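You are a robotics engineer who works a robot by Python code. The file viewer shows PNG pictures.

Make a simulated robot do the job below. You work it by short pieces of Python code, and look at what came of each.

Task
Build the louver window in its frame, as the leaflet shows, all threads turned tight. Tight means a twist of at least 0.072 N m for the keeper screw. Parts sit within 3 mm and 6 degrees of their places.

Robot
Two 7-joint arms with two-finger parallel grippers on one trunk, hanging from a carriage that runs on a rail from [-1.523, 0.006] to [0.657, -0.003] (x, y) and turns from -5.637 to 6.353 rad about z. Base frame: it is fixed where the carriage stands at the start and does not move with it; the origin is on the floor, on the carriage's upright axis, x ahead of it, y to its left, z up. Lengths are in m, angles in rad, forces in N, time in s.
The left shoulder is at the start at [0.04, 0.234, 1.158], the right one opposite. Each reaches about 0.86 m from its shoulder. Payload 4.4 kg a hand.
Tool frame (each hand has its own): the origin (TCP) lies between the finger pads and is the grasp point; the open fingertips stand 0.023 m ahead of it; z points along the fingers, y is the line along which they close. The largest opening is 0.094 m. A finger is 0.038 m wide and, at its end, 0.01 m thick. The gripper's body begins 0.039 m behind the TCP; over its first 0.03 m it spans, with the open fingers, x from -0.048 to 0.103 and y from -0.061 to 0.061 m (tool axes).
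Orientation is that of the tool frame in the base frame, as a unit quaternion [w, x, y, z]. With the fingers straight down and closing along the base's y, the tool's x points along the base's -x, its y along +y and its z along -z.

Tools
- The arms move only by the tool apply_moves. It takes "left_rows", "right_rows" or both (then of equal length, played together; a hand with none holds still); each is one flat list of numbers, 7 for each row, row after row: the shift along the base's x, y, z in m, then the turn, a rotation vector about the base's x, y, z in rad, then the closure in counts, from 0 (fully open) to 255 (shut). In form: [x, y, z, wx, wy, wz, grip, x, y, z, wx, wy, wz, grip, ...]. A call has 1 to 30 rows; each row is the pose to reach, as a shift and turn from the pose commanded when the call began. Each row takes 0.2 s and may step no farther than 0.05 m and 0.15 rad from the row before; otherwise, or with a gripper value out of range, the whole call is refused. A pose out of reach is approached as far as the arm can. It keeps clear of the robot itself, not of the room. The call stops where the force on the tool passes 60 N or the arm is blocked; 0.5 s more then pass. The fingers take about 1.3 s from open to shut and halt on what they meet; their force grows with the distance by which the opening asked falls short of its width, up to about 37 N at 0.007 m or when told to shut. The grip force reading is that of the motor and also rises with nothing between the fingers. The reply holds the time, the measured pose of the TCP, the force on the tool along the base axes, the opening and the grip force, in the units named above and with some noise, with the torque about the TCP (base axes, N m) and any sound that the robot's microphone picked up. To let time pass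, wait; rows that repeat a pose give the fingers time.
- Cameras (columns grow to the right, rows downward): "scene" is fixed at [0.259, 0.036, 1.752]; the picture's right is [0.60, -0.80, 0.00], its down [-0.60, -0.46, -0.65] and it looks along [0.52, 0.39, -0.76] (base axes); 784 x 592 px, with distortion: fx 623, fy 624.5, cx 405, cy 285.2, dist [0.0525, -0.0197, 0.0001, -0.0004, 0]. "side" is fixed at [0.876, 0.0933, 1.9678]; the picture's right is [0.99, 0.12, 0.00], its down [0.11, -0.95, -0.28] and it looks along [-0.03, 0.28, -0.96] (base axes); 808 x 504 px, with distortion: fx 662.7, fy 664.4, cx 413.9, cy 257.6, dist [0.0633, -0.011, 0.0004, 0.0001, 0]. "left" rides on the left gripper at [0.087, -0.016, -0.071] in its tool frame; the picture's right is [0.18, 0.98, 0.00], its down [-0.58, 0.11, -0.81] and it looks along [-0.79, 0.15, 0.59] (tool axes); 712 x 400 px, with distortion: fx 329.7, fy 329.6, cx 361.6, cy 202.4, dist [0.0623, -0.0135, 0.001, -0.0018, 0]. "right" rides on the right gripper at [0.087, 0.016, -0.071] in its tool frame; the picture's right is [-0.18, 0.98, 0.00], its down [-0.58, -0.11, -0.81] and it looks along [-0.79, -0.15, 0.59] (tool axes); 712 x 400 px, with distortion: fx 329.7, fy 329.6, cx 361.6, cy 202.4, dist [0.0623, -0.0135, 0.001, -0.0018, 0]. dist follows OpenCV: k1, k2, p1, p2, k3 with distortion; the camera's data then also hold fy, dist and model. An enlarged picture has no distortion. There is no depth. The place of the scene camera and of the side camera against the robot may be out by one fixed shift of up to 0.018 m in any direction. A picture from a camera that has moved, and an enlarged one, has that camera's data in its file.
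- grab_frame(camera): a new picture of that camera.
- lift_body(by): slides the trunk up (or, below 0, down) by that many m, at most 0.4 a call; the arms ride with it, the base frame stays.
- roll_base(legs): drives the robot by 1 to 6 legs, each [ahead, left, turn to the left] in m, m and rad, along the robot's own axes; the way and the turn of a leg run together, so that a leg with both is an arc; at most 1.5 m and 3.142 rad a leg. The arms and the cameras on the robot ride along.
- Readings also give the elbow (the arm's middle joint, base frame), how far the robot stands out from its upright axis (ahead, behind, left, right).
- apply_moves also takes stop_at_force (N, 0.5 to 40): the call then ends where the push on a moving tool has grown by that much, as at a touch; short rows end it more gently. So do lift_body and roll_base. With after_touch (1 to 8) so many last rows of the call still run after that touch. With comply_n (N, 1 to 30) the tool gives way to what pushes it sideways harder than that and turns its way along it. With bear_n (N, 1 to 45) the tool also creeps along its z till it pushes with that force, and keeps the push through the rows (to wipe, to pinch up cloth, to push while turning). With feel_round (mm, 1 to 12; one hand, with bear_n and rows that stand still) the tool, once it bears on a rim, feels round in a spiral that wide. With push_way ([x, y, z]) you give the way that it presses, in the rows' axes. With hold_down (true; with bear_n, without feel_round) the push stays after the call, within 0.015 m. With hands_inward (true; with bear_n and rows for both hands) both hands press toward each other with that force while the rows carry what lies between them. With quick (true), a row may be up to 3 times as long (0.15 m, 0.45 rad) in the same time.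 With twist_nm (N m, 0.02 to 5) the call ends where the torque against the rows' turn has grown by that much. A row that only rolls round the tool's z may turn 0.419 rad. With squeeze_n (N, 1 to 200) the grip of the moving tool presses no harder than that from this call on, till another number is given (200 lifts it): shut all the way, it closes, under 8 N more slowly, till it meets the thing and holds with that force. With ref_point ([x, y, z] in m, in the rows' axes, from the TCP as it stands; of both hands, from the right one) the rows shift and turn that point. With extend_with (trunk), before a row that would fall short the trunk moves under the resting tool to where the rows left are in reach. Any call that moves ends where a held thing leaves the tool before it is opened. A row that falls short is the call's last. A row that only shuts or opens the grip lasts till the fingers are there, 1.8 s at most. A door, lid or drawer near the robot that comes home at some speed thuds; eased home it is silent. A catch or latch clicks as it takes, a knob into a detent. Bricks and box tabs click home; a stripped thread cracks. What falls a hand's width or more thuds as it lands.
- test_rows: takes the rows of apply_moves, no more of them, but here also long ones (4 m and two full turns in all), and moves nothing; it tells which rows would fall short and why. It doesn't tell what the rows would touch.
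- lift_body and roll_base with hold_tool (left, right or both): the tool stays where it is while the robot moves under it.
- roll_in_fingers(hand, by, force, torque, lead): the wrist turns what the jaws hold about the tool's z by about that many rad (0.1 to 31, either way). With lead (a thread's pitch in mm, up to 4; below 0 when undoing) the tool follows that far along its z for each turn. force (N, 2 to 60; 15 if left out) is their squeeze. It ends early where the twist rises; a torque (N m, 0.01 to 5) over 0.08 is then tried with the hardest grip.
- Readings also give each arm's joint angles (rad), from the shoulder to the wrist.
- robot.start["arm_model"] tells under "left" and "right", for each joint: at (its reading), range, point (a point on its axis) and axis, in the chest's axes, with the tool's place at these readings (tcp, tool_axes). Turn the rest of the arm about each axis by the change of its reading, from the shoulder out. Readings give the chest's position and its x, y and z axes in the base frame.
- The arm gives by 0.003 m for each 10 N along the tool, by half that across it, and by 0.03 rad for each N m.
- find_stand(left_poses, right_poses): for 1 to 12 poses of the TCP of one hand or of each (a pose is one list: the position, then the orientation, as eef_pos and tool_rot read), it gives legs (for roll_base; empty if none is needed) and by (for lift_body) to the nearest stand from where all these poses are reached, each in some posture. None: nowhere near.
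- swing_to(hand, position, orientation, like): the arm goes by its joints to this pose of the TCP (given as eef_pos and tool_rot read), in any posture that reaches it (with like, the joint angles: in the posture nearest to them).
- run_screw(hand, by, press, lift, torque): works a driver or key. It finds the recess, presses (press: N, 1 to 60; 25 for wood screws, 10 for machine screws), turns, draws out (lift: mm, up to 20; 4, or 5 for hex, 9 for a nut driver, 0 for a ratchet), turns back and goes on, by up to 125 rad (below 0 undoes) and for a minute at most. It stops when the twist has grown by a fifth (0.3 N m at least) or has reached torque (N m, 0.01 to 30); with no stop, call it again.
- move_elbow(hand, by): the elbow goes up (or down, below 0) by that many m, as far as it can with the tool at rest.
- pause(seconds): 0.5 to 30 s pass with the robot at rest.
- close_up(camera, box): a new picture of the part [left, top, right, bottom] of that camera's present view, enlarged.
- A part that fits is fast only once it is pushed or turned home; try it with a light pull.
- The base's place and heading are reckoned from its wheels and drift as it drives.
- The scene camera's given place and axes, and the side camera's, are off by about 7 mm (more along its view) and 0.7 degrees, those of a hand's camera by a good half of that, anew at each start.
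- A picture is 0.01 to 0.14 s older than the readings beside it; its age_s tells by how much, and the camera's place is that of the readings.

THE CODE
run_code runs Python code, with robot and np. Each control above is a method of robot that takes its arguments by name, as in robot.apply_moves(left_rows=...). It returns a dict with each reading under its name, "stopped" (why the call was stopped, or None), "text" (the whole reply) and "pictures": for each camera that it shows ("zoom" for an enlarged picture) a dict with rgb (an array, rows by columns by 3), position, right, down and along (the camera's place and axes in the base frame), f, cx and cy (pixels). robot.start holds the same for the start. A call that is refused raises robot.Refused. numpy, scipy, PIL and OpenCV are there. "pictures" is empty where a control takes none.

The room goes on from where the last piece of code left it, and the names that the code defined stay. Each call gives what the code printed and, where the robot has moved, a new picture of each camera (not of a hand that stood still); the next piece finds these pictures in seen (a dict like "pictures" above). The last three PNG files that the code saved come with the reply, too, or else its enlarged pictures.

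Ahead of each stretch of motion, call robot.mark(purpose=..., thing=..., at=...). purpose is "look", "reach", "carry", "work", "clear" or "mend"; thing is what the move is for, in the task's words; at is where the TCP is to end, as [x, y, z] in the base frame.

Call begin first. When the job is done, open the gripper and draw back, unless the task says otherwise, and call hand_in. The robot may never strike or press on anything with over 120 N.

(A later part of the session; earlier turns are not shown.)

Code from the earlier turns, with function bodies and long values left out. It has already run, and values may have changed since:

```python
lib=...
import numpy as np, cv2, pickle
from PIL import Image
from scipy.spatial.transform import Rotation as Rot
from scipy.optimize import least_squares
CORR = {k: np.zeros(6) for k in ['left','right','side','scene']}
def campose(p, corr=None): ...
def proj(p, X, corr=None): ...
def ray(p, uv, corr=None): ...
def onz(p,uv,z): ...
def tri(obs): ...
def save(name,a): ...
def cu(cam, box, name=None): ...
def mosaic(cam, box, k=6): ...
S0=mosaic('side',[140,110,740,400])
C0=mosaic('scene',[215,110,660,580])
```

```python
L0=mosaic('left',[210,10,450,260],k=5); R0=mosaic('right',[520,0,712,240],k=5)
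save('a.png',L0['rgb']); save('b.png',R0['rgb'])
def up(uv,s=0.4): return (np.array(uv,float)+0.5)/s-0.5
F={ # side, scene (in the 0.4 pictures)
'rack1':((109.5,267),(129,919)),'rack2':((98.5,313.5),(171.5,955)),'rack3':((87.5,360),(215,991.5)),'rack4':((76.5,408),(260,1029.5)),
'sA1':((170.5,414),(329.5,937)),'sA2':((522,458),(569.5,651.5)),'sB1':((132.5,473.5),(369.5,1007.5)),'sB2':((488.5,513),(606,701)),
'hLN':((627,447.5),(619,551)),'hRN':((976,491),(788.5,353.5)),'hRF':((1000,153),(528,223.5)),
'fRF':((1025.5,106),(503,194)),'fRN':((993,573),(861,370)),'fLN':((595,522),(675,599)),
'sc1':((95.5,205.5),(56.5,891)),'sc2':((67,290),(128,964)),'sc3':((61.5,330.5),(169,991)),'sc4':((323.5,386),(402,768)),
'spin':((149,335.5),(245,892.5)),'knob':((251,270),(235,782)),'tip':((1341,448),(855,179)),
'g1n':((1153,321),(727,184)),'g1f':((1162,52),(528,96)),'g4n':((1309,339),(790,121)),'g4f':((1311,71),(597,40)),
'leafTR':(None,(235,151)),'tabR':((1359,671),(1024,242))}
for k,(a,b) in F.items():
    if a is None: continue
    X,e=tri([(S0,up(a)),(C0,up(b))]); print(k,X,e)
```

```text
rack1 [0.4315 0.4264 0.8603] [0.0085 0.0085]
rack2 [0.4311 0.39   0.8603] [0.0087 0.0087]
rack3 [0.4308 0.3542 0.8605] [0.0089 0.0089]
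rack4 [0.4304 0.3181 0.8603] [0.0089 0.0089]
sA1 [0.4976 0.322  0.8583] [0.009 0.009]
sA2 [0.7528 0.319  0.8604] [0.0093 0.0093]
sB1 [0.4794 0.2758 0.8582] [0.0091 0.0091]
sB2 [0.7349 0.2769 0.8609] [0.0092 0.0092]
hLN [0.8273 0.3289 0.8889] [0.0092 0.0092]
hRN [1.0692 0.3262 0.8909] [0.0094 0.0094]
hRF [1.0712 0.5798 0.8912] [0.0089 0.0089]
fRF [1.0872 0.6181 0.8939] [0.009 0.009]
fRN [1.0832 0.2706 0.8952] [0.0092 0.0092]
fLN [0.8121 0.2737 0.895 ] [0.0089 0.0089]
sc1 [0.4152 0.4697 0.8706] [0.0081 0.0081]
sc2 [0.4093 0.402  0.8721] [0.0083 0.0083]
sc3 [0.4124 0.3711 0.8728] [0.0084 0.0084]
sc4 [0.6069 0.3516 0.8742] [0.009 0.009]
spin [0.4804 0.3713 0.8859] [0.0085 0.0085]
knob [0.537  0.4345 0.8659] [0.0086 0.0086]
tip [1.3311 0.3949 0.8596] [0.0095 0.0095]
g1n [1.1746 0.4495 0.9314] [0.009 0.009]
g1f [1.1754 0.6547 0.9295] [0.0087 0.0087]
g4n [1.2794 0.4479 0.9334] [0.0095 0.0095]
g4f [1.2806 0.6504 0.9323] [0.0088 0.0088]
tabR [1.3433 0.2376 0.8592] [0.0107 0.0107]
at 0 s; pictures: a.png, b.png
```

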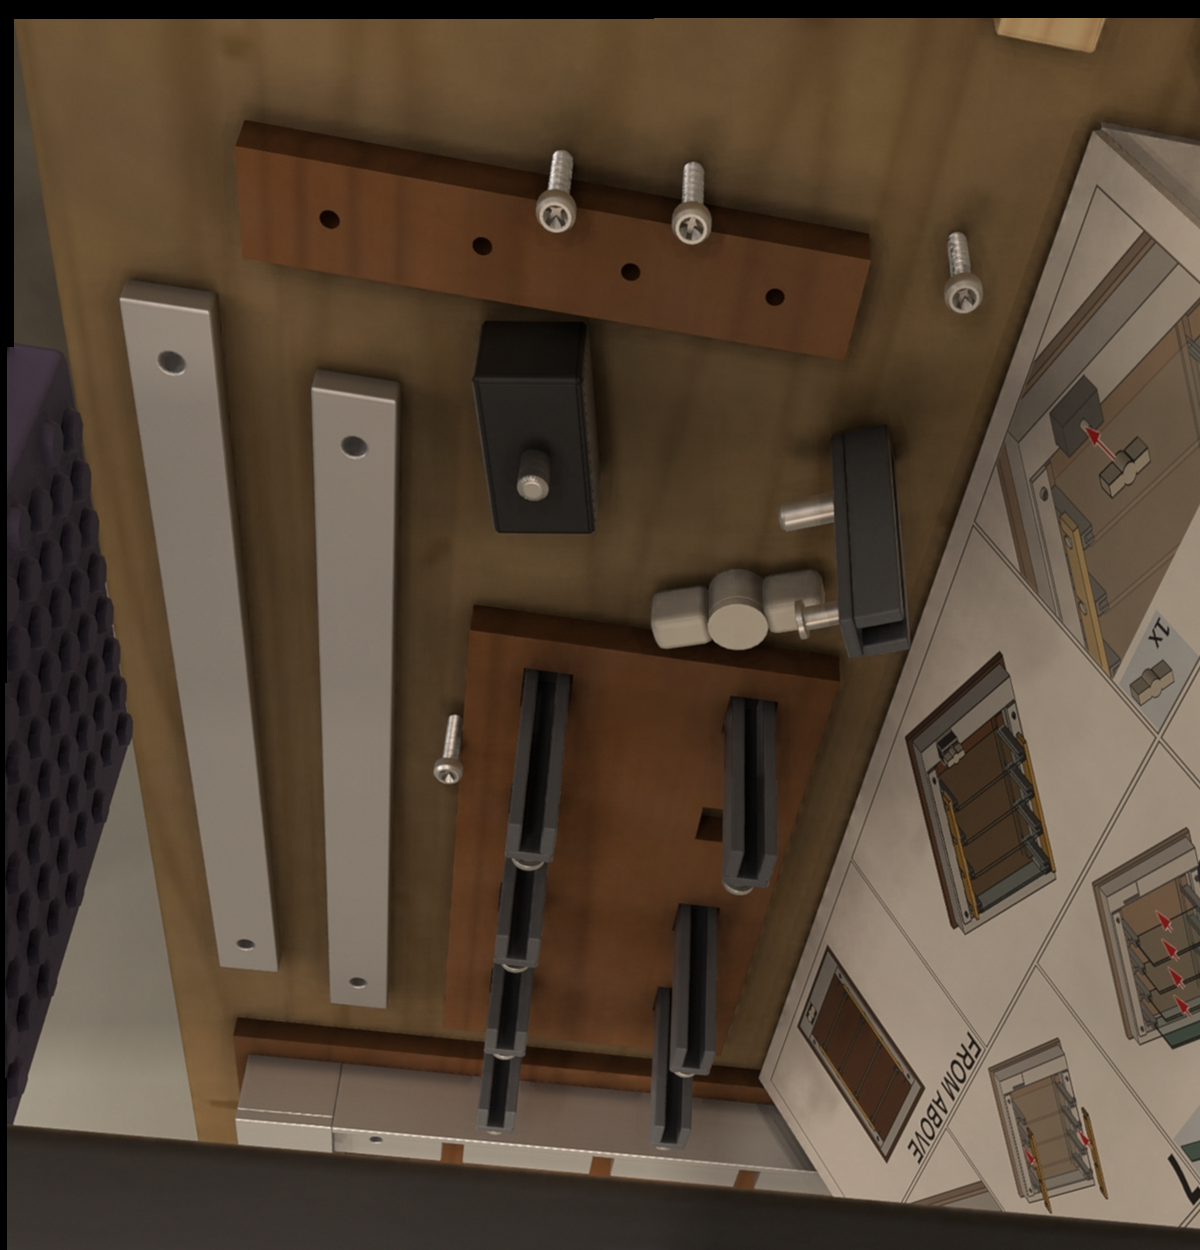

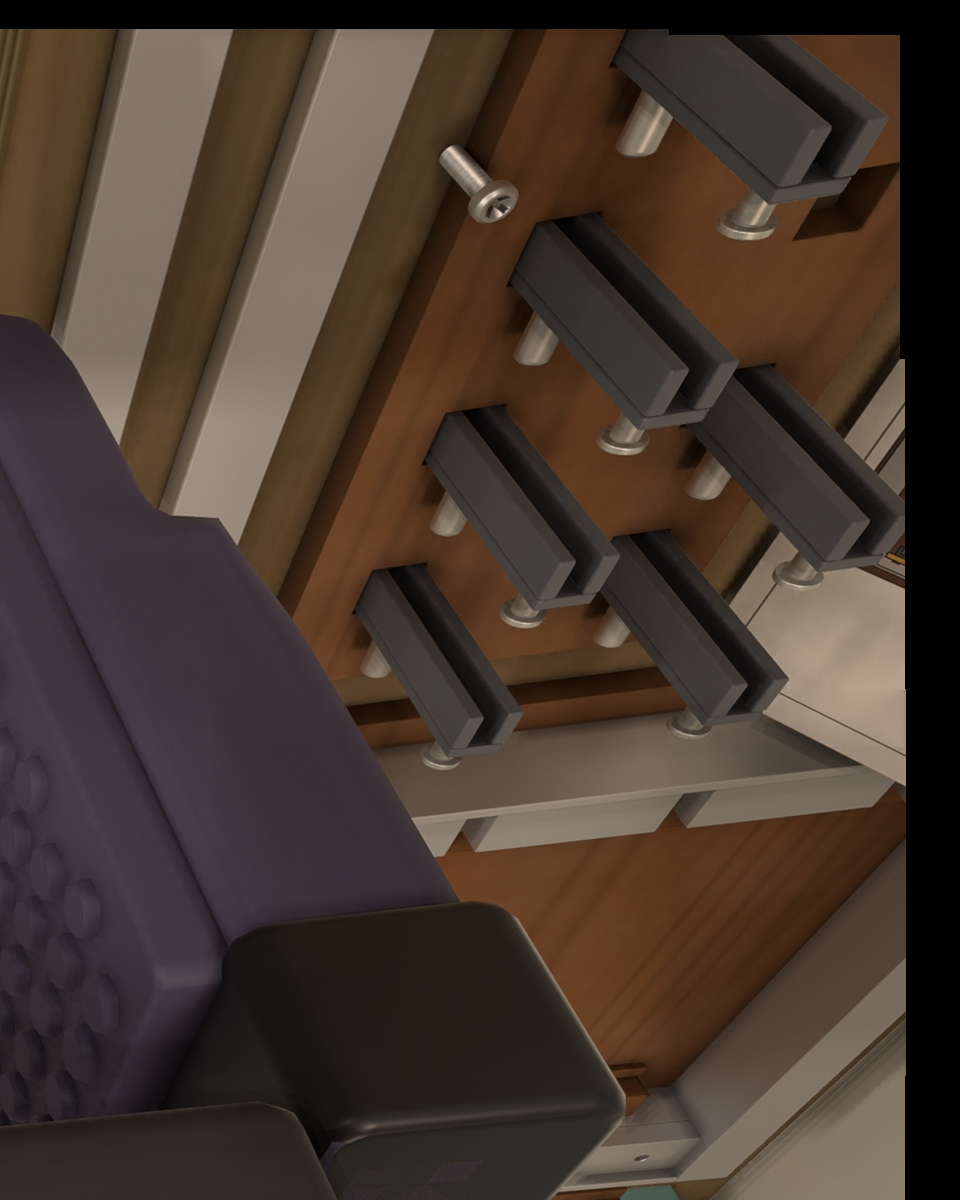

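```python
lib2=r'''
def crop(p,uv,r=40,k=4):
    u,v=uv; M=np.array([[k,0,(r-u)*k],[0,k,(r-v)*k]],float)
    return cv2.warpAffine(p['rgb'],M,(2*r*k,2*r*k),flags=cv2.INTER_CUBIC)
def sheet(items,name,r=30,k=3,cols=6):
    ims=[]
    for p,uv,lab in items:
        im=crop(p,uv,r,k).copy(); c=r*k
        cv2.drawMarker(im,(c,c),(0,255,0),cv2.MARKER_CROSS,9,1)
        cv2.putText(im,lab,(2,12),cv2.FONT_HERSHEY_SIMPLEX,0.42,(255,255,0),1); ims.append(im)
    while len(ims)%cols: ims.append(np.zeros_like(ims[0]))
    save(name,np.vstack([np.hstack(ims[i:i+cols]) for i in range(0,len(ims),cols)]))
def blob(p,uv,r,dark=True):
    # centre of the ellipse fitted to the strongest radial edge near uv
    g=cv2.GaussianBlur(p['rgb'].astype(np.float32).mean(2),(0,0),1.0); uv=np.array(uv,float)
    from scipy.ndimage import map_coordinates
    for it in range(3):
        th=np.linspace(0,2*np.pi,48,endpoint=False); rr=np.linspace(0.5*r,1.6*r,60)
        X=uv[0]+np.cos(th)[:,None]*rr; Y=uv[1]+np.sin(th)[:,None]*rr
        v=map_coordinates(g,[Y,X],order=1); d=np.gradient(v,axis=1)*(1 if dark else -1)
        i=d.argmax(1); P=np.stack([X[np.arange(48),i],Y[np.arange(48),i]],1).astype(np.float32)
        w=d.max(1); keep=w>0.15*np.median(w)
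        for _ in range(3):
            (cx,cy),(a,b),ang=cv2.fitEllipse(P[keep]); t=np.radians(ang)
            q=(P-[cx,cy])@np.array([[np.cos(t),-np.sin(t)],[np.sin(t),np.cos(t)]])
            e=np.abs(np.hypot(q[:,0]/(a/2),q[:,1]/(b/2))-1); keep=e<max(2.5*np.median(e),0.02)
        uv=np.array([cx,cy])
    return uv,(a,b)
'''
open('lib2.py','w').write(lib2); exec(lib2)
OB=[]
for k,(a,b) in F.items():
    if a is None: continue
    OB+= [[S0,k,up(a)],[C0,k,up(b)]]
for k,uv in dict(rack4=(329,219),rack3=(482,245.5),rack2=(630,271.5),rack1=(775,297),sB1=(171,362),sA1=(354,446),sB2=(245,944),sA2=(357.5,982),hLN=(376,1139),sc1=(963,298),sc2=(692,228),sc3=(556,216),sc4=(448,774),spin=(532,488),knob=(738,627)).items(): OB.append([L0,k,np.array(uv,float)])
for k,uv in dict(sc4=(498,205),hRF=(642,1158)).items(): OB.append([R0,k,np.array(uv,float)])
it=[]
for o in OB:
    p,k,uv=o
    if k[:4]=='rack' or k[0]=='h' or k[:2] in('sA','sB'):
        X,_=tri([(q[0],q[2]) for q in OB if q[1]==k and q[0] in (S0,C0)] if False else [(q[0],q[2]) for q in OB if q[1]==k and q[0]['cam'] in('side','scene')])
        r=p['f']*(0.0024 if k[0]!='s' else 0.003)/np.linalg.norm(X-p['position'])
        try:
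            u2,ab=blob(p,uv,r)
            if np.linalg.norm(u2-uv)<3.5: o[2]=u2
        except Exception as e: print(k,e)
    it.append((p,o[2],p['cam'][:2]+' '+k))
sheet(it,'a.png',r=24,k=3,cols=10)
```

```text
at 0 s; pictures: a.png
```

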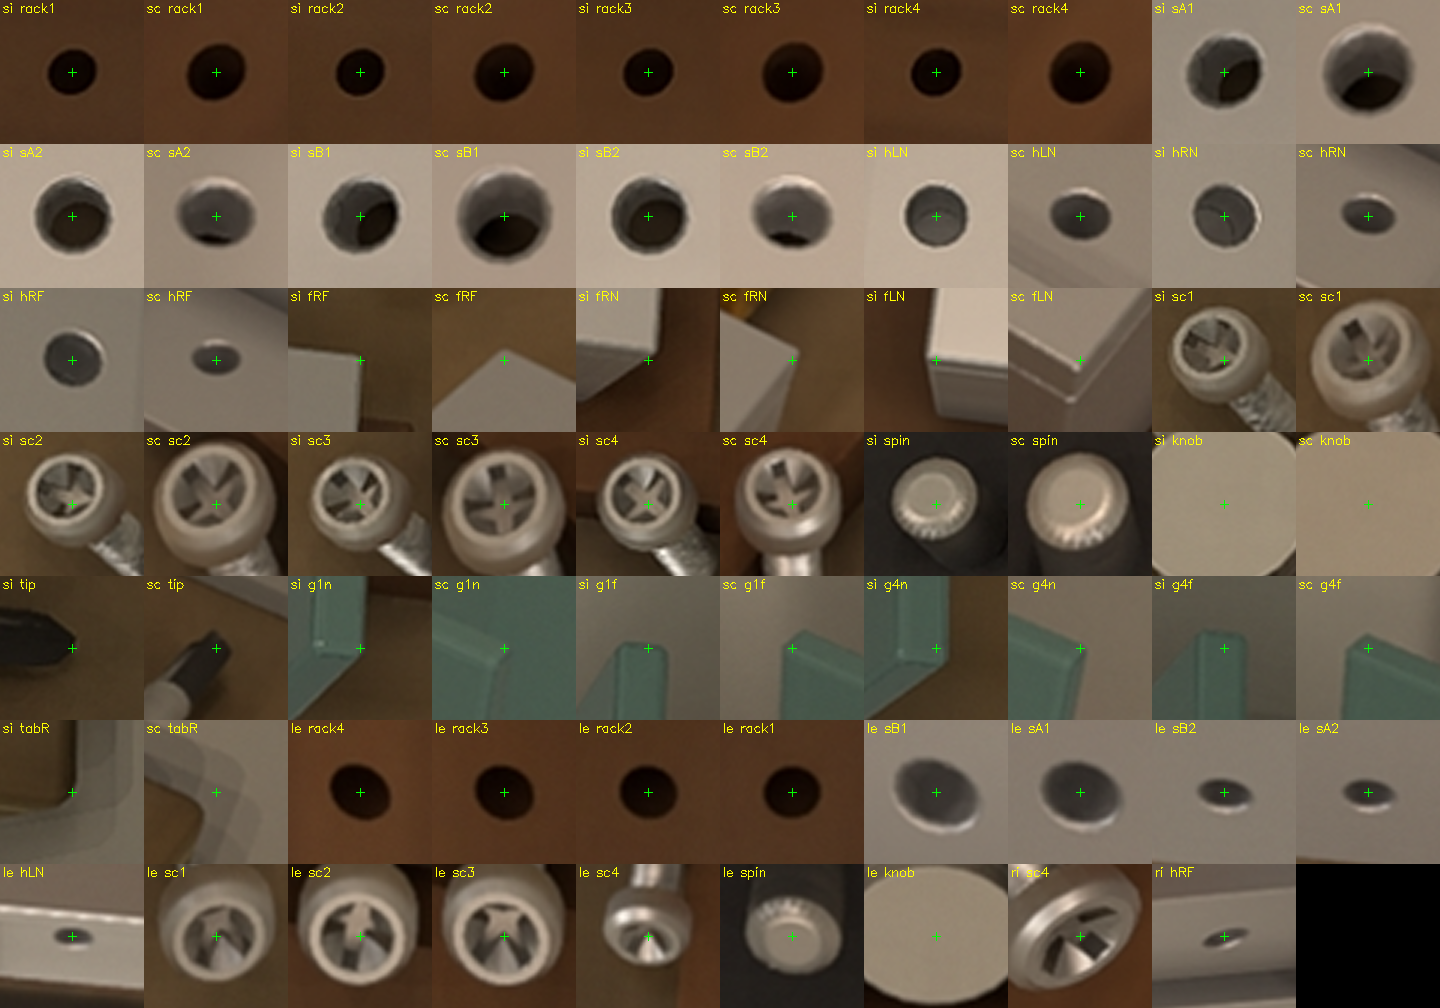

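```python
adj={('side','sc1'):(-5,-4.7),('scene','sc1'):(-1.7,-4.7),('side','sc2'):(-1,-4.7),('scene','sc2'):(-1.7,-5.7),('side','sc3'):(-3.3,-3.7),('scene','sc3'):(-1.3,-2.3),('side','sc4'):(-2,-4.3),('scene','sc4'):(-2,-6),('side','spin'):(-1,-4.7),('scene','spin'):(-1,-4.3),('left','sc1'):(.7,3.3),('left','sc2'):(-.7,2),('left','sc3'):(-.3,2),('left','sc4'):(-.7,2.3),('left','spin'):(0,1.7),('right','sc4'):(1,2.7),
('side','fRF'):(0,-1.5),('scene','fRF'):(0,-3),('side','fRN'):(3,-3),('scene','fRN'):(2,-2),('side','fLN'):(-2.5,0),('scene','fLN'):(-1,3)}
for o in OB:
    if (o[0]['cam'],o[1]) in adj: o[2]=o[2]+adj[(o[0]['cam'],o[1])]
OB0=[o for o in OB if o[1] not in('tabR','tip','g1n','g1f','g4n','g4f')]
def ba0(OB):
    names=sorted({o[1] for o in OB}); cams=['left','right','side','scene']
    X0=np.array([tri([(o[0],o[2]) for o in OB if o[1]==n])[0] for n in names])
    ix={n:i for i,n in enumerate(names)}
    def res(x):
        C=x[:24].reshape(4,6); X=x[24:].reshape(-1,3); r=[]
        for p,k,uv in OB:
            s=0.5 if (k[:4]=='rack' or k[0]=='h' or k[:2] in('sA','sB')) else 1.2
            r+=list((proj(p,X[ix[k]],C[cams.index(p['cam'])])-uv)/s)
        for i,c in enumerate(cams):
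            st,sr=(0.0025,0.004) if i<2 else (0.010,0.008)
            r+=list(C[i,:3]/st)+list(C[i,3:]/sr)
        for g in (['rack1','rack2','rack3','rack4'],['sA1','sA2','sB1','sB2'],['hLN','hRN','hRF'],['sc1','sc2','sc3','sc4'],['fRF','fRN','fLN']):
            z=X[[ix[n] for n in g],2]; r+=list((z-z.mean())/0.0001)
        return np.array(r)
    s=least_squares(res,np.r_[np.zeros(24),X0.ravel()],x_scale=0.001,loss='soft_l1')
    for i,c in enumerate(cams): CORR[c]=s.x[6*i:6*i+6]
    cov=np.linalg.inv(s.jac.T@s.jac); sd=np.sqrt(np.diag(cov))
    print(s.cost, np.abs(s.fun[:2*len(OB)]).max()); print(CORR)
    P={n:s.x[24+3*i:27+3*i] for n,i in ix.items()}
    for n in names: print(n,P[n],sd[24+3*ix[n]:27+3*ix[n]])
    return P
P0=ba0(OB0)
for k in ('tabR','tip','g1n','g1f','g4n','g4f'): print(k,tri([(o[0],o[2]) for o in OB if o[1]==k]))
def ortho(p,x0,x1,y0,y1,z,s=0.0005):
    xs=np.arange(x0,x1,s); ys=np.arange(y1,y0,-s); G=np.stack(list(np.meshgrid(xs,ys))+[np.full((len(ys),len(xs)),z)],-1)
    uv=proj(p,G).astype(np.float32); return cv2.remap(p['rgb'],uv[...,0],uv[...,1],cv2.INTER_CUBIC)
```

```text
9.398180660706183 1.280852426617448
{'left': array([ 0.001 , -0.0008, -0.0023, -0.0042,  0.0008, -0.0009]), 'right': array([-0.    ,  0.0018,  0.0009, -0.001 , -0.0055,  0.0026]), 'side': array([ 0.005 ,  0.0076,  0.006 , -0.004 ,  0.0028, -0.0045]), 'scene': array([ 0.0018,  0.0061,  0.0164,  0.006 , -0.0058, -0.0016])}
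fLN [0.8196 0.275  0.8797] [0.0054 0.0027 0.0044]
fRF [1.0958 0.623  0.8797] [0.0079 0.0048 0.0044]
fRN [1.0944 0.2739 0.8797] [0.0077 0.0033 0.0044]
hLN [0.8347 0.3306 0.8751] [0.0055 0.0028 0.0044]
hRF [1.0802 0.5851 0.8751] [0.0077 0.0045 0.0044]
hRN [1.0791 0.3295 0.8751] [0.0076 0.0033 0.0044]
knob [0.5435 0.4338 0.8541] [0.0034 0.0029 0.0045]
rack1 [0.4382 0.4244 0.8503] [0.0028 0.0027 0.0045]
rack2 [0.438  0.3885 0.8504] [0.0028 0.0026 0.0045]
rack3 [0.4379 0.3525 0.8504] [0.0028 0.0024 0.0045]
rack4 [0.4378 0.3165 0.8504] [0.0027 0.0023 0.0045]
sA1 [0.5046 0.3211 0.8471] [0.0031 0.0024 0.0046]
sA2 [0.7601 0.3199 0.8471] [0.0049 0.0027 0.0046]
sB1 [0.4868 0.275  0.8472] [0.003  0.0023 0.0046]
sB2 [0.7423 0.2779 0.8471] [0.0047 0.0026 0.0046]
sc1 [0.4219 0.4671 0.8646] [0.0028 0.003  0.0044]
sc2 [0.4166 0.4005 0.8645] [0.0027 0.0026 0.0044]
sc3 [0.4193 0.3695 0.8645] [0.0027 0.0025 0.0044]
sc4 [0.6137 0.3519 0.8645] [0.0038 0.0026 0.0044]
spin [0.4873 0.3705 0.8762] [0.003  0.0025 0.0044]
tabR (array([1.3578, 0.2421, 0.8411]), array([0.0006, 0.0006]))
tip (array([1.3446, 0.4006, 0.8418]), array([0.0002, 0.0002]))
g1n (array([1.1854, 0.4544, 0.9147]), array([0., 0.]))
g1f (array([1.1851, 0.6609, 0.9133]), array([0., 0.]))
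g4n (array([1.2919, 0.4537, 0.9161]), array([0.0004, 0.0004]))
g4f (array([1.2919, 0.6578, 0.9154]), array([0., 0.]))
at 0 s; pictures: none, as the robot has not moved
```

```python
def view(p,box,name=None,k=1,grid=50):
    x0,y0,x1,y1=box; M=np.array([[k,0,-x0*k],[0,k,-y0*k]],float)
    im=cv2.warpAffine(p['rgb'],M,(int((x1-x0)*k),int((y1-y0)*k)),flags=cv2.INTER_CUBIC)
    im=(255*(im/255.)**0.75).astype(np.uint8)
    q=dict(p); q.update(rgb=im,f=p['f']*k,cx=(p['cx']-x0)*k,cy=(p['cy']-y0)*k)
    if 'fy' in p: q['fy']=p['fy']*k
    if name: save(name,im)
    return q
V1=view(S0,[2250,800,2600,1480],'a.png',k=2)
V2=view(C0,[1500,650,2200,1150],'b.png',k=2)
V3=view(S0,[1430,700,1780,1380],'c.png',k=2)
```

```text
at 0 s; pictures: a.png, b.png, c.png
```

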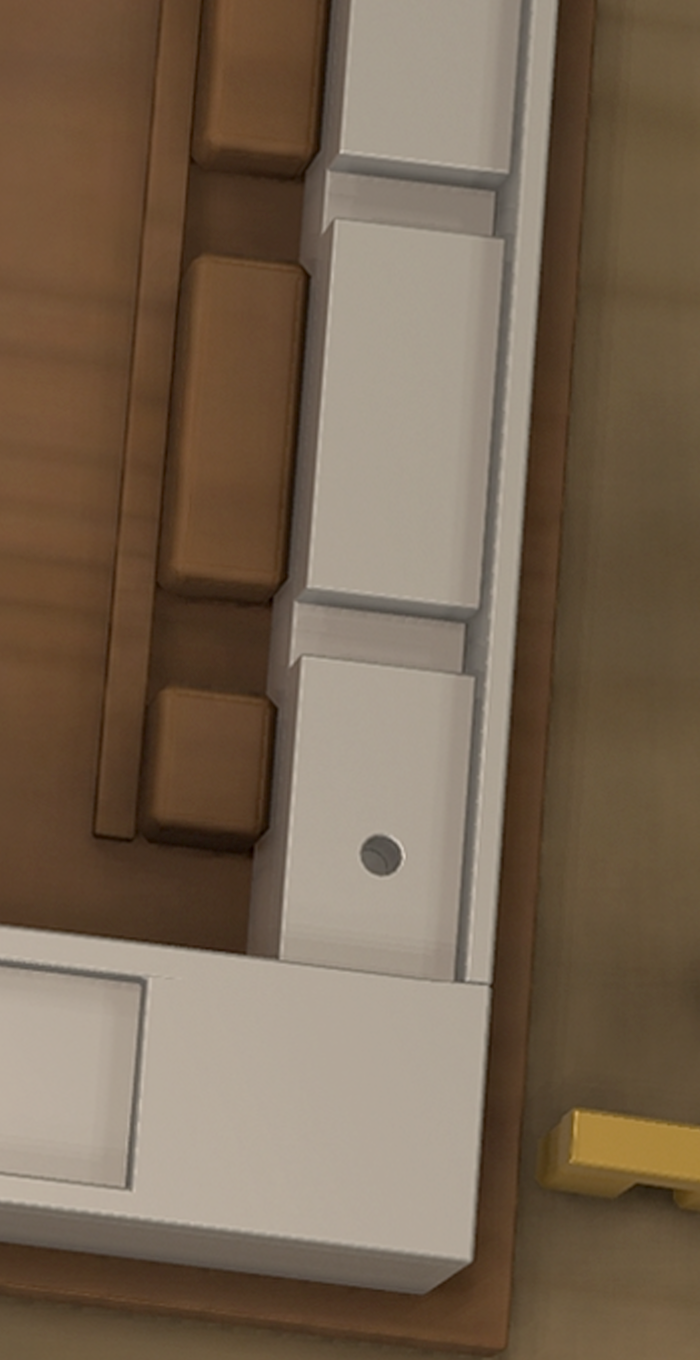

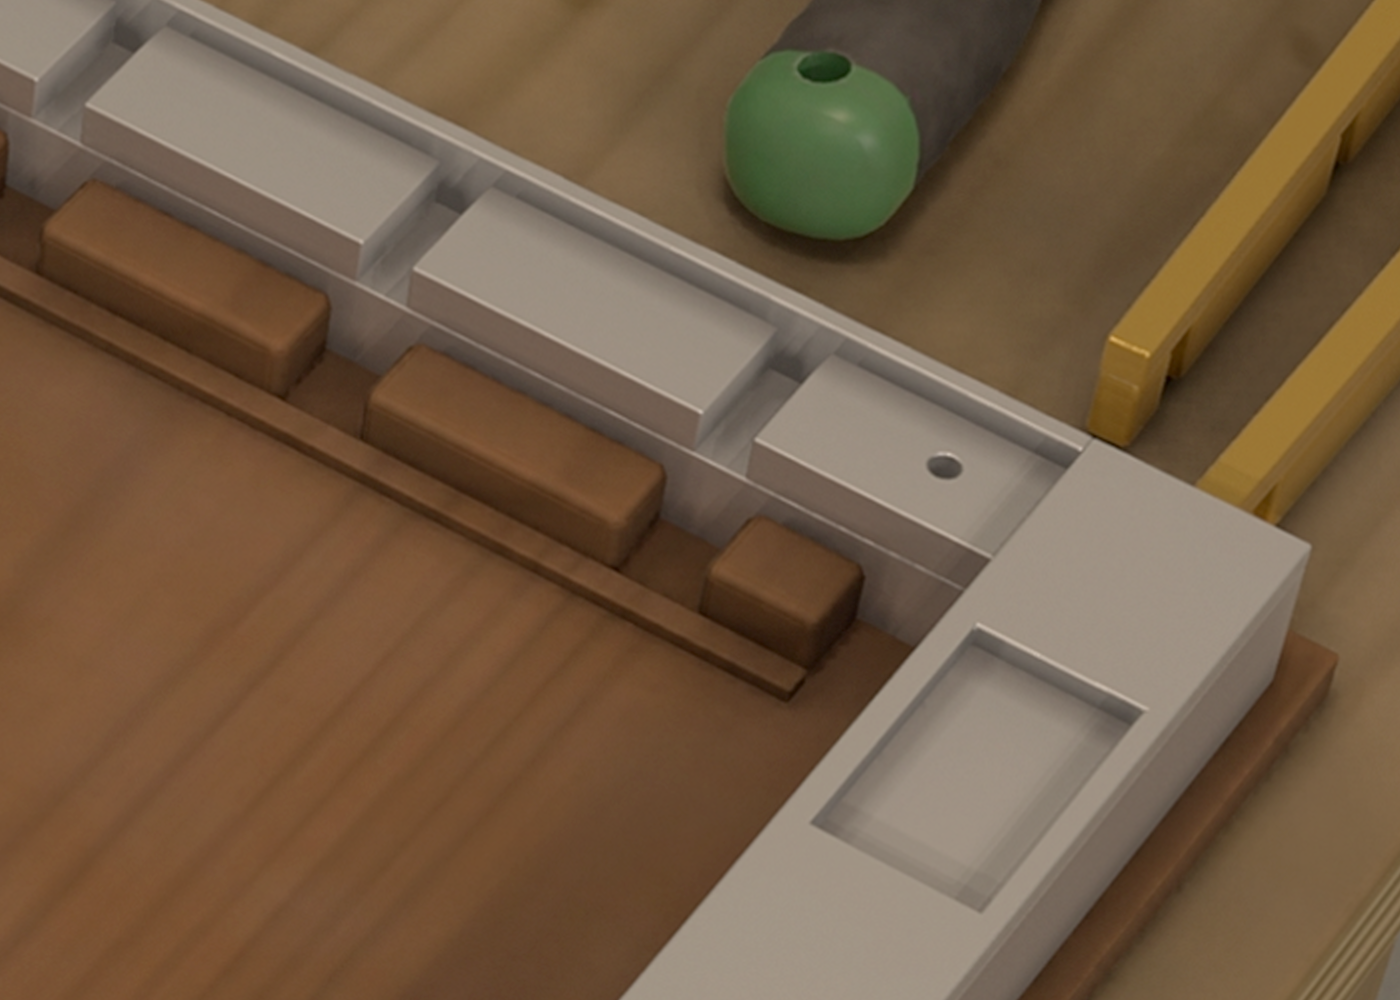

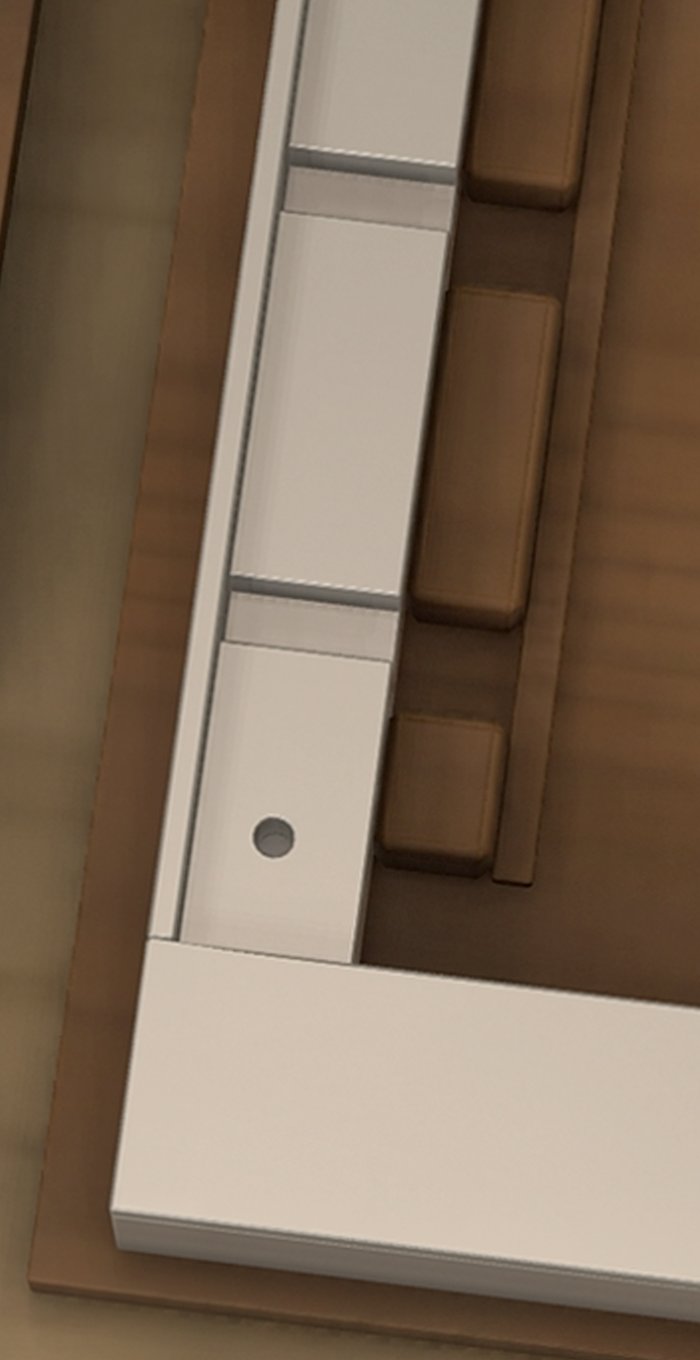

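```python
def T(*a):
    return tri([(a[i],a[i+1]) for i in range(0,len(a),2)])
for n,a,b in [('slot1 near inner top',(301,656),(755,440)),('slot1 far inner top',(307,588),(702,414)),('slot1 near outer',(474,675),(833,356)),('slot1 far outer',(478,608),(775,328)),
 ('slot2 near inner',(335,219),(414,267)),('slot2 far inner',(339,154),(361,244)),('slot1 floor far inner',(296,602),(697,445)),('jamb end inner',(279,960),(992,557)),('lip end outer',(491,985),(1093,438)),
 ('pocket RF',(146,978),(978,624)),('pocket RN',(131,1189),(1147,711)),('rail near inner',(94,833),(786,694)),('rail near outer',(134,837),(806,673)),('board corner',(506,1347),(1338,657)),
 ('blk0 far inner',(160,692),(706,570)),('blk0 far outer',(277,698),(757,516)),('blk1 near inner',(172,582),(622,513)),('blk1 near outer',(288,590),(664,466)),('bar top end',(570,1109),(1111,337))]:
    print(n,*T(V1,a,V2,b))
V4=view(S0,[1060,580,1420,1000],'a.png',k=3)
V5=view(C0,[850,1250,1330,1750],'b.png',k=2.5)
V6=view(C0,[250,1880,720,2180],'c.png',k=3)
```

```text
slot1 near inner top [1.0662 0.3564 0.8752] [0. 0.]
slot1 far inner top [1.0664 0.3663 0.8749] [0.0001 0.0001]
slot1 near outer [1.0905 0.3563 0.875 ] [0.0004 0.0004]
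slot1 far outer [1.0904 0.3665 0.875 ] [0.0001 0.0001]
slot2 near inner [1.0666 0.4203 0.8755] [0. 0.]
slot2 far inner [1.0666 0.4303 0.8748] [0.0001 0.0001]
slot1 floor far inner [1.0662 0.3659 0.8681] [0. 0.]
jamb end inner [1.066  0.3134 0.8755] [0.0003 0.0003]
lip end outer [1.0945 0.3122 0.88  ] [0. 0.]
pocket RF [1.0472 0.3071 0.8808] [0.0002 0.0002]
pocket RN [1.0475 0.2778 0.8801] [0.0002 0.0002]
rail near inner [1.043  0.3333 0.8506] [0.0001 0.0001]
rail near outer [1.0486 0.3331 0.8509] [0.0001 0.0001]
board corner [1.1062 0.268  0.8475] [0.0001 0.0001]
blk0 far inner [1.0491 0.3527 0.8615] [0.0005 0.0005]
blk0 far outer [1.0659 0.3535 0.8598] [0.0002 0.0002]
blk1 near inner [1.0491 0.3683 0.8645] [0.0008 0.0008]
blk1 near outer [1.0662 0.3701 0.8601] [0.0006 0.0006]
bar top end [1.1017 0.3045 0.8949] [0.011 0.011]
at 0 s; pictures: a.png, b.png, c.png
```

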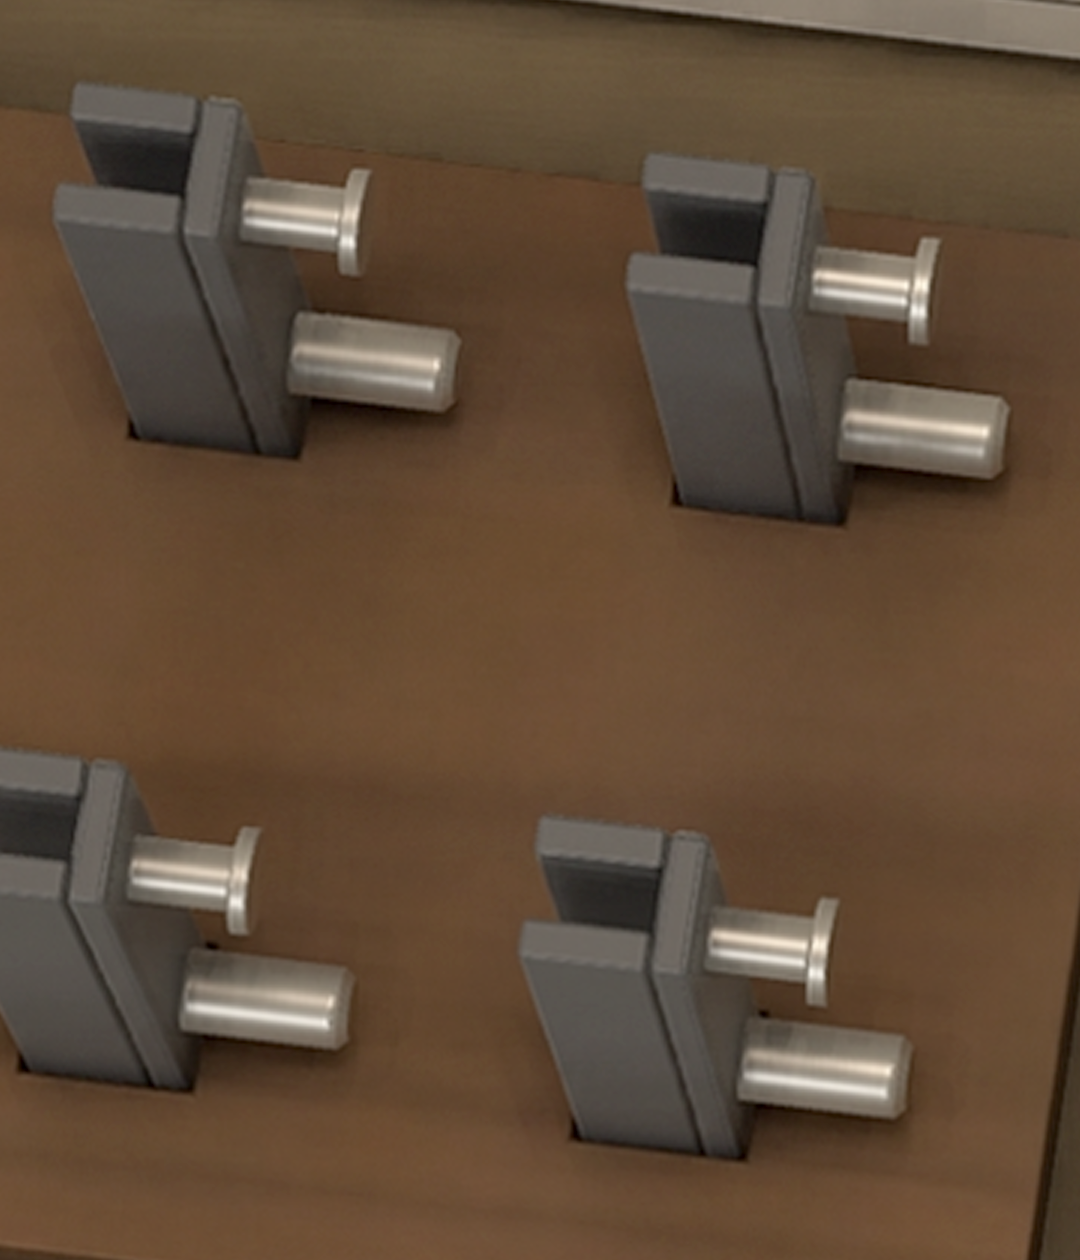

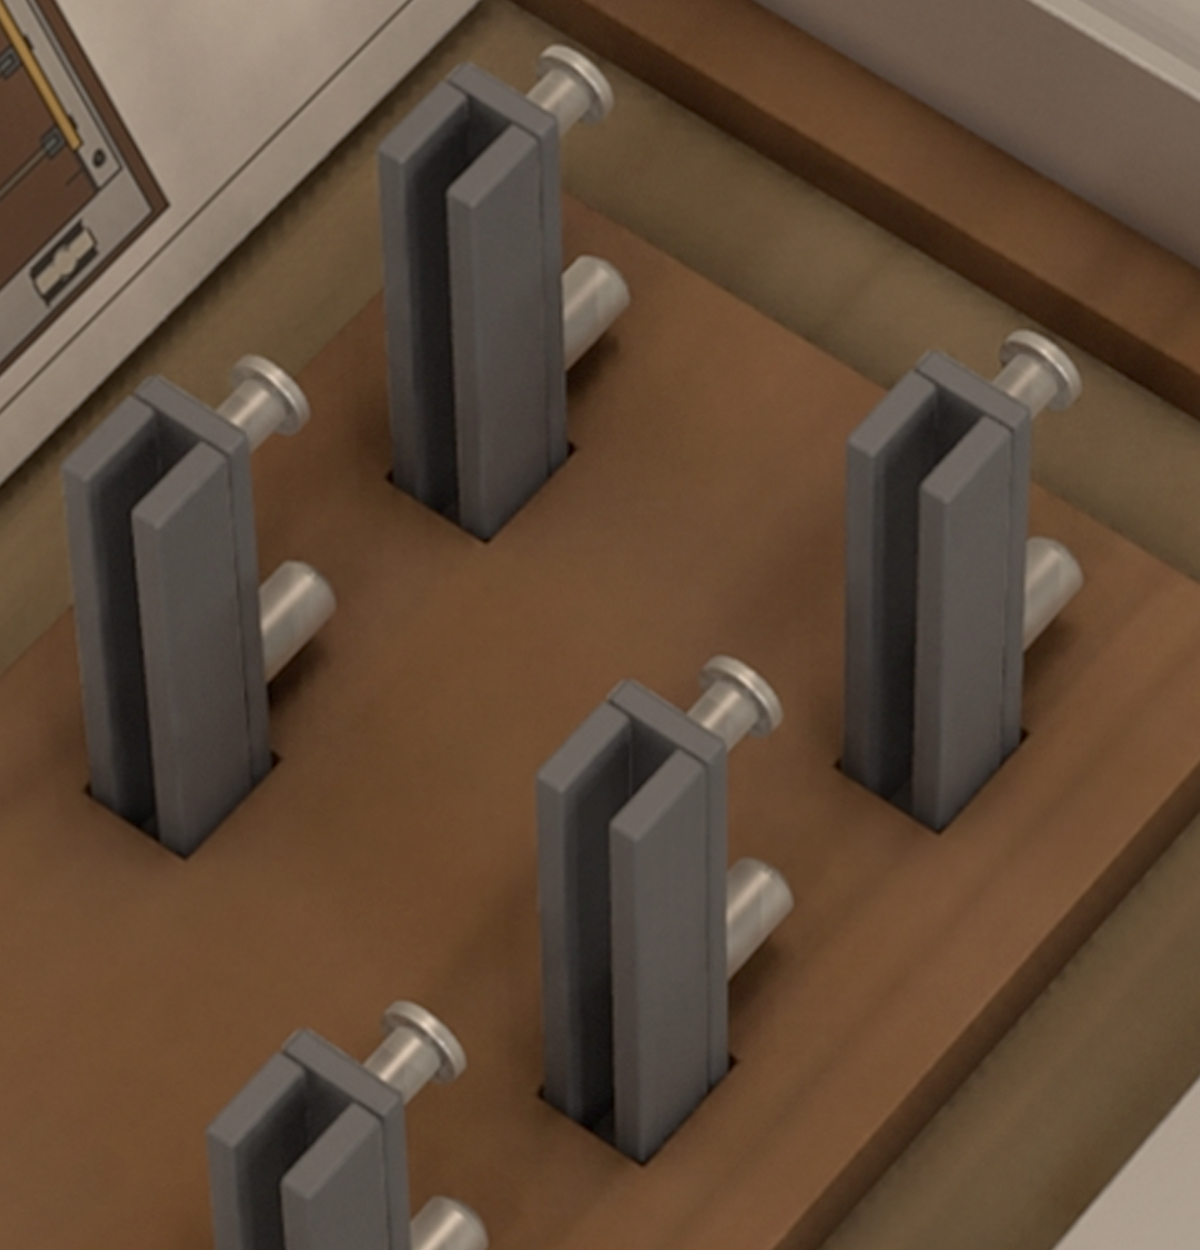

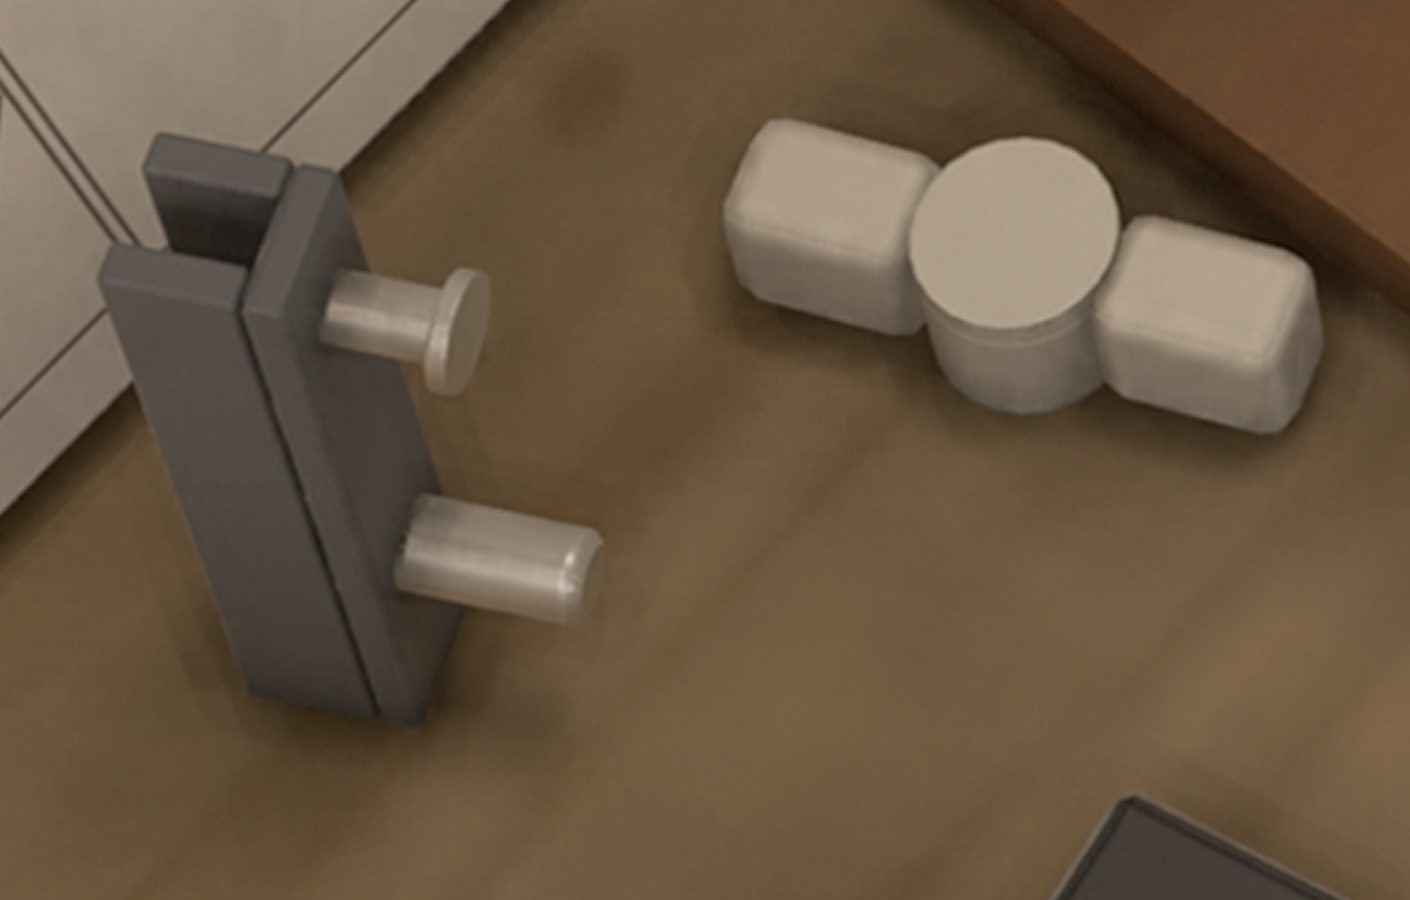

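```python
for n,a,b in [('top near L',(519,957),(943,501)),('top far L',(540,818),(848,441)),('top near R',(686,975),(1030,411)),('top far R',(708,835),(935,350)),('hole nL',(569,1138),(938,833)),('hole nR',(745,1162),(1028,735)),
 ('flange',(827,951),(1043,366)),('pin end',(905,1076),(1053,565)),('slot near',(523,925),(920,488)),('slot far',(538,852),(872,454)),
 ('F top near L',(626,291),(469,206)),('F top far L',(646,155),(379,148)),('F top near R',(793,310),(557,122)),('F top far R',(813,173),(467,62))]:
    print(n,*T(V4,a,V5,b))
s=dict(robot.start['pictures']['side']); s['cam']='side'; c=dict(robot.start['pictures']['scene']); c['cam']='scene'
print('leaf TR',T(s,(407,55),c,(313.5,172.5)))
print('leaf TL',T(s,(123.5,22),c,(81,341)))
print('leaf BR',T(S0,up((617,244)),C0,up((418,497))))
print('leaf BL',T(s,(165,185),c,(211,497)))
print('leaf BL',T(S0,up((65,180)),L0,(1097,130)))
save('a.png',ortho(S0,0.36,0.86,0.22,0.56,0.85,0.0004))
save('b.png',ortho(S0,0.78,1.40,0.22,0.72,0.865,0.0005))
print(robot.find_stand(right_poses=[[0.42,0.40,0.885,0,0.7071,0.7071,0],[1.29,0.56,0.92,0,0.7071,0.7071,0],[0.85,0.55,0.92,0,0.7071,0.7071,0]]))
```

```text
top near L [0.7378 0.3724 0.9128] [0.0003 0.0003]
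top far L [0.7378 0.3854 0.913 ] [0. 0.]
top near R [0.7532 0.3724 0.9124] [0. 0.]
top far R [0.7534 0.3855 0.9127] [0.0002 0.0002]
hole nL [0.7369 0.3716 0.8506] [0. 0.]
hole nR [0.7539 0.3715 0.8499] [0. 0.]
flange [0.7646 0.3788 0.9029] [0. 0.]
pin end [0.769  0.3793 0.8593] [0. 0.]
slot near [0.7377 0.3754 0.9127] [0.0003 0.0003]
slot far [0.7381 0.3823 0.9129] [0.0001 0.0001]
F top near L [0.738  0.4372 0.9128] [0.0004 0.0004]
F top far L [0.7381 0.4502 0.9133] [0. 0.]
F top near R [0.7536 0.4374 0.9118] [0.0001 0.0001]
F top far R [0.7537 0.4504 0.9126] [0.0001 0.0001]
leaf TR (array([0.8075, 0.6399, 1.1018]), array([0.001, 0.001]))
leaf TL (array([0.3889, 0.6386, 1.1045]), array([0.0003, 0.0003]))
leaf BR (array([0.8067, 0.491 , 0.8421]), array([0.0001, 0.0001]))
leaf BL (array([0.3884, 0.4894, 0.8456]), array([0.001, 0.001]))
leaf BL (array([0.3873, 0.4906, 0.8431]), array([0.0001, 0.0001]))
{'stopped': None, 'text': 'legs: [[0.6534, -0.0027, 0.0], [0.0, 0.0, 1.571]]\nby: -0.1', 'legs': [[0.6534, -0.0027, 0.0], [0.0, 0.0, 1.571]], 'by': -0.1, 'pictures': {}}
at 0 s; pictures: scene, side, a.png, b.png
```

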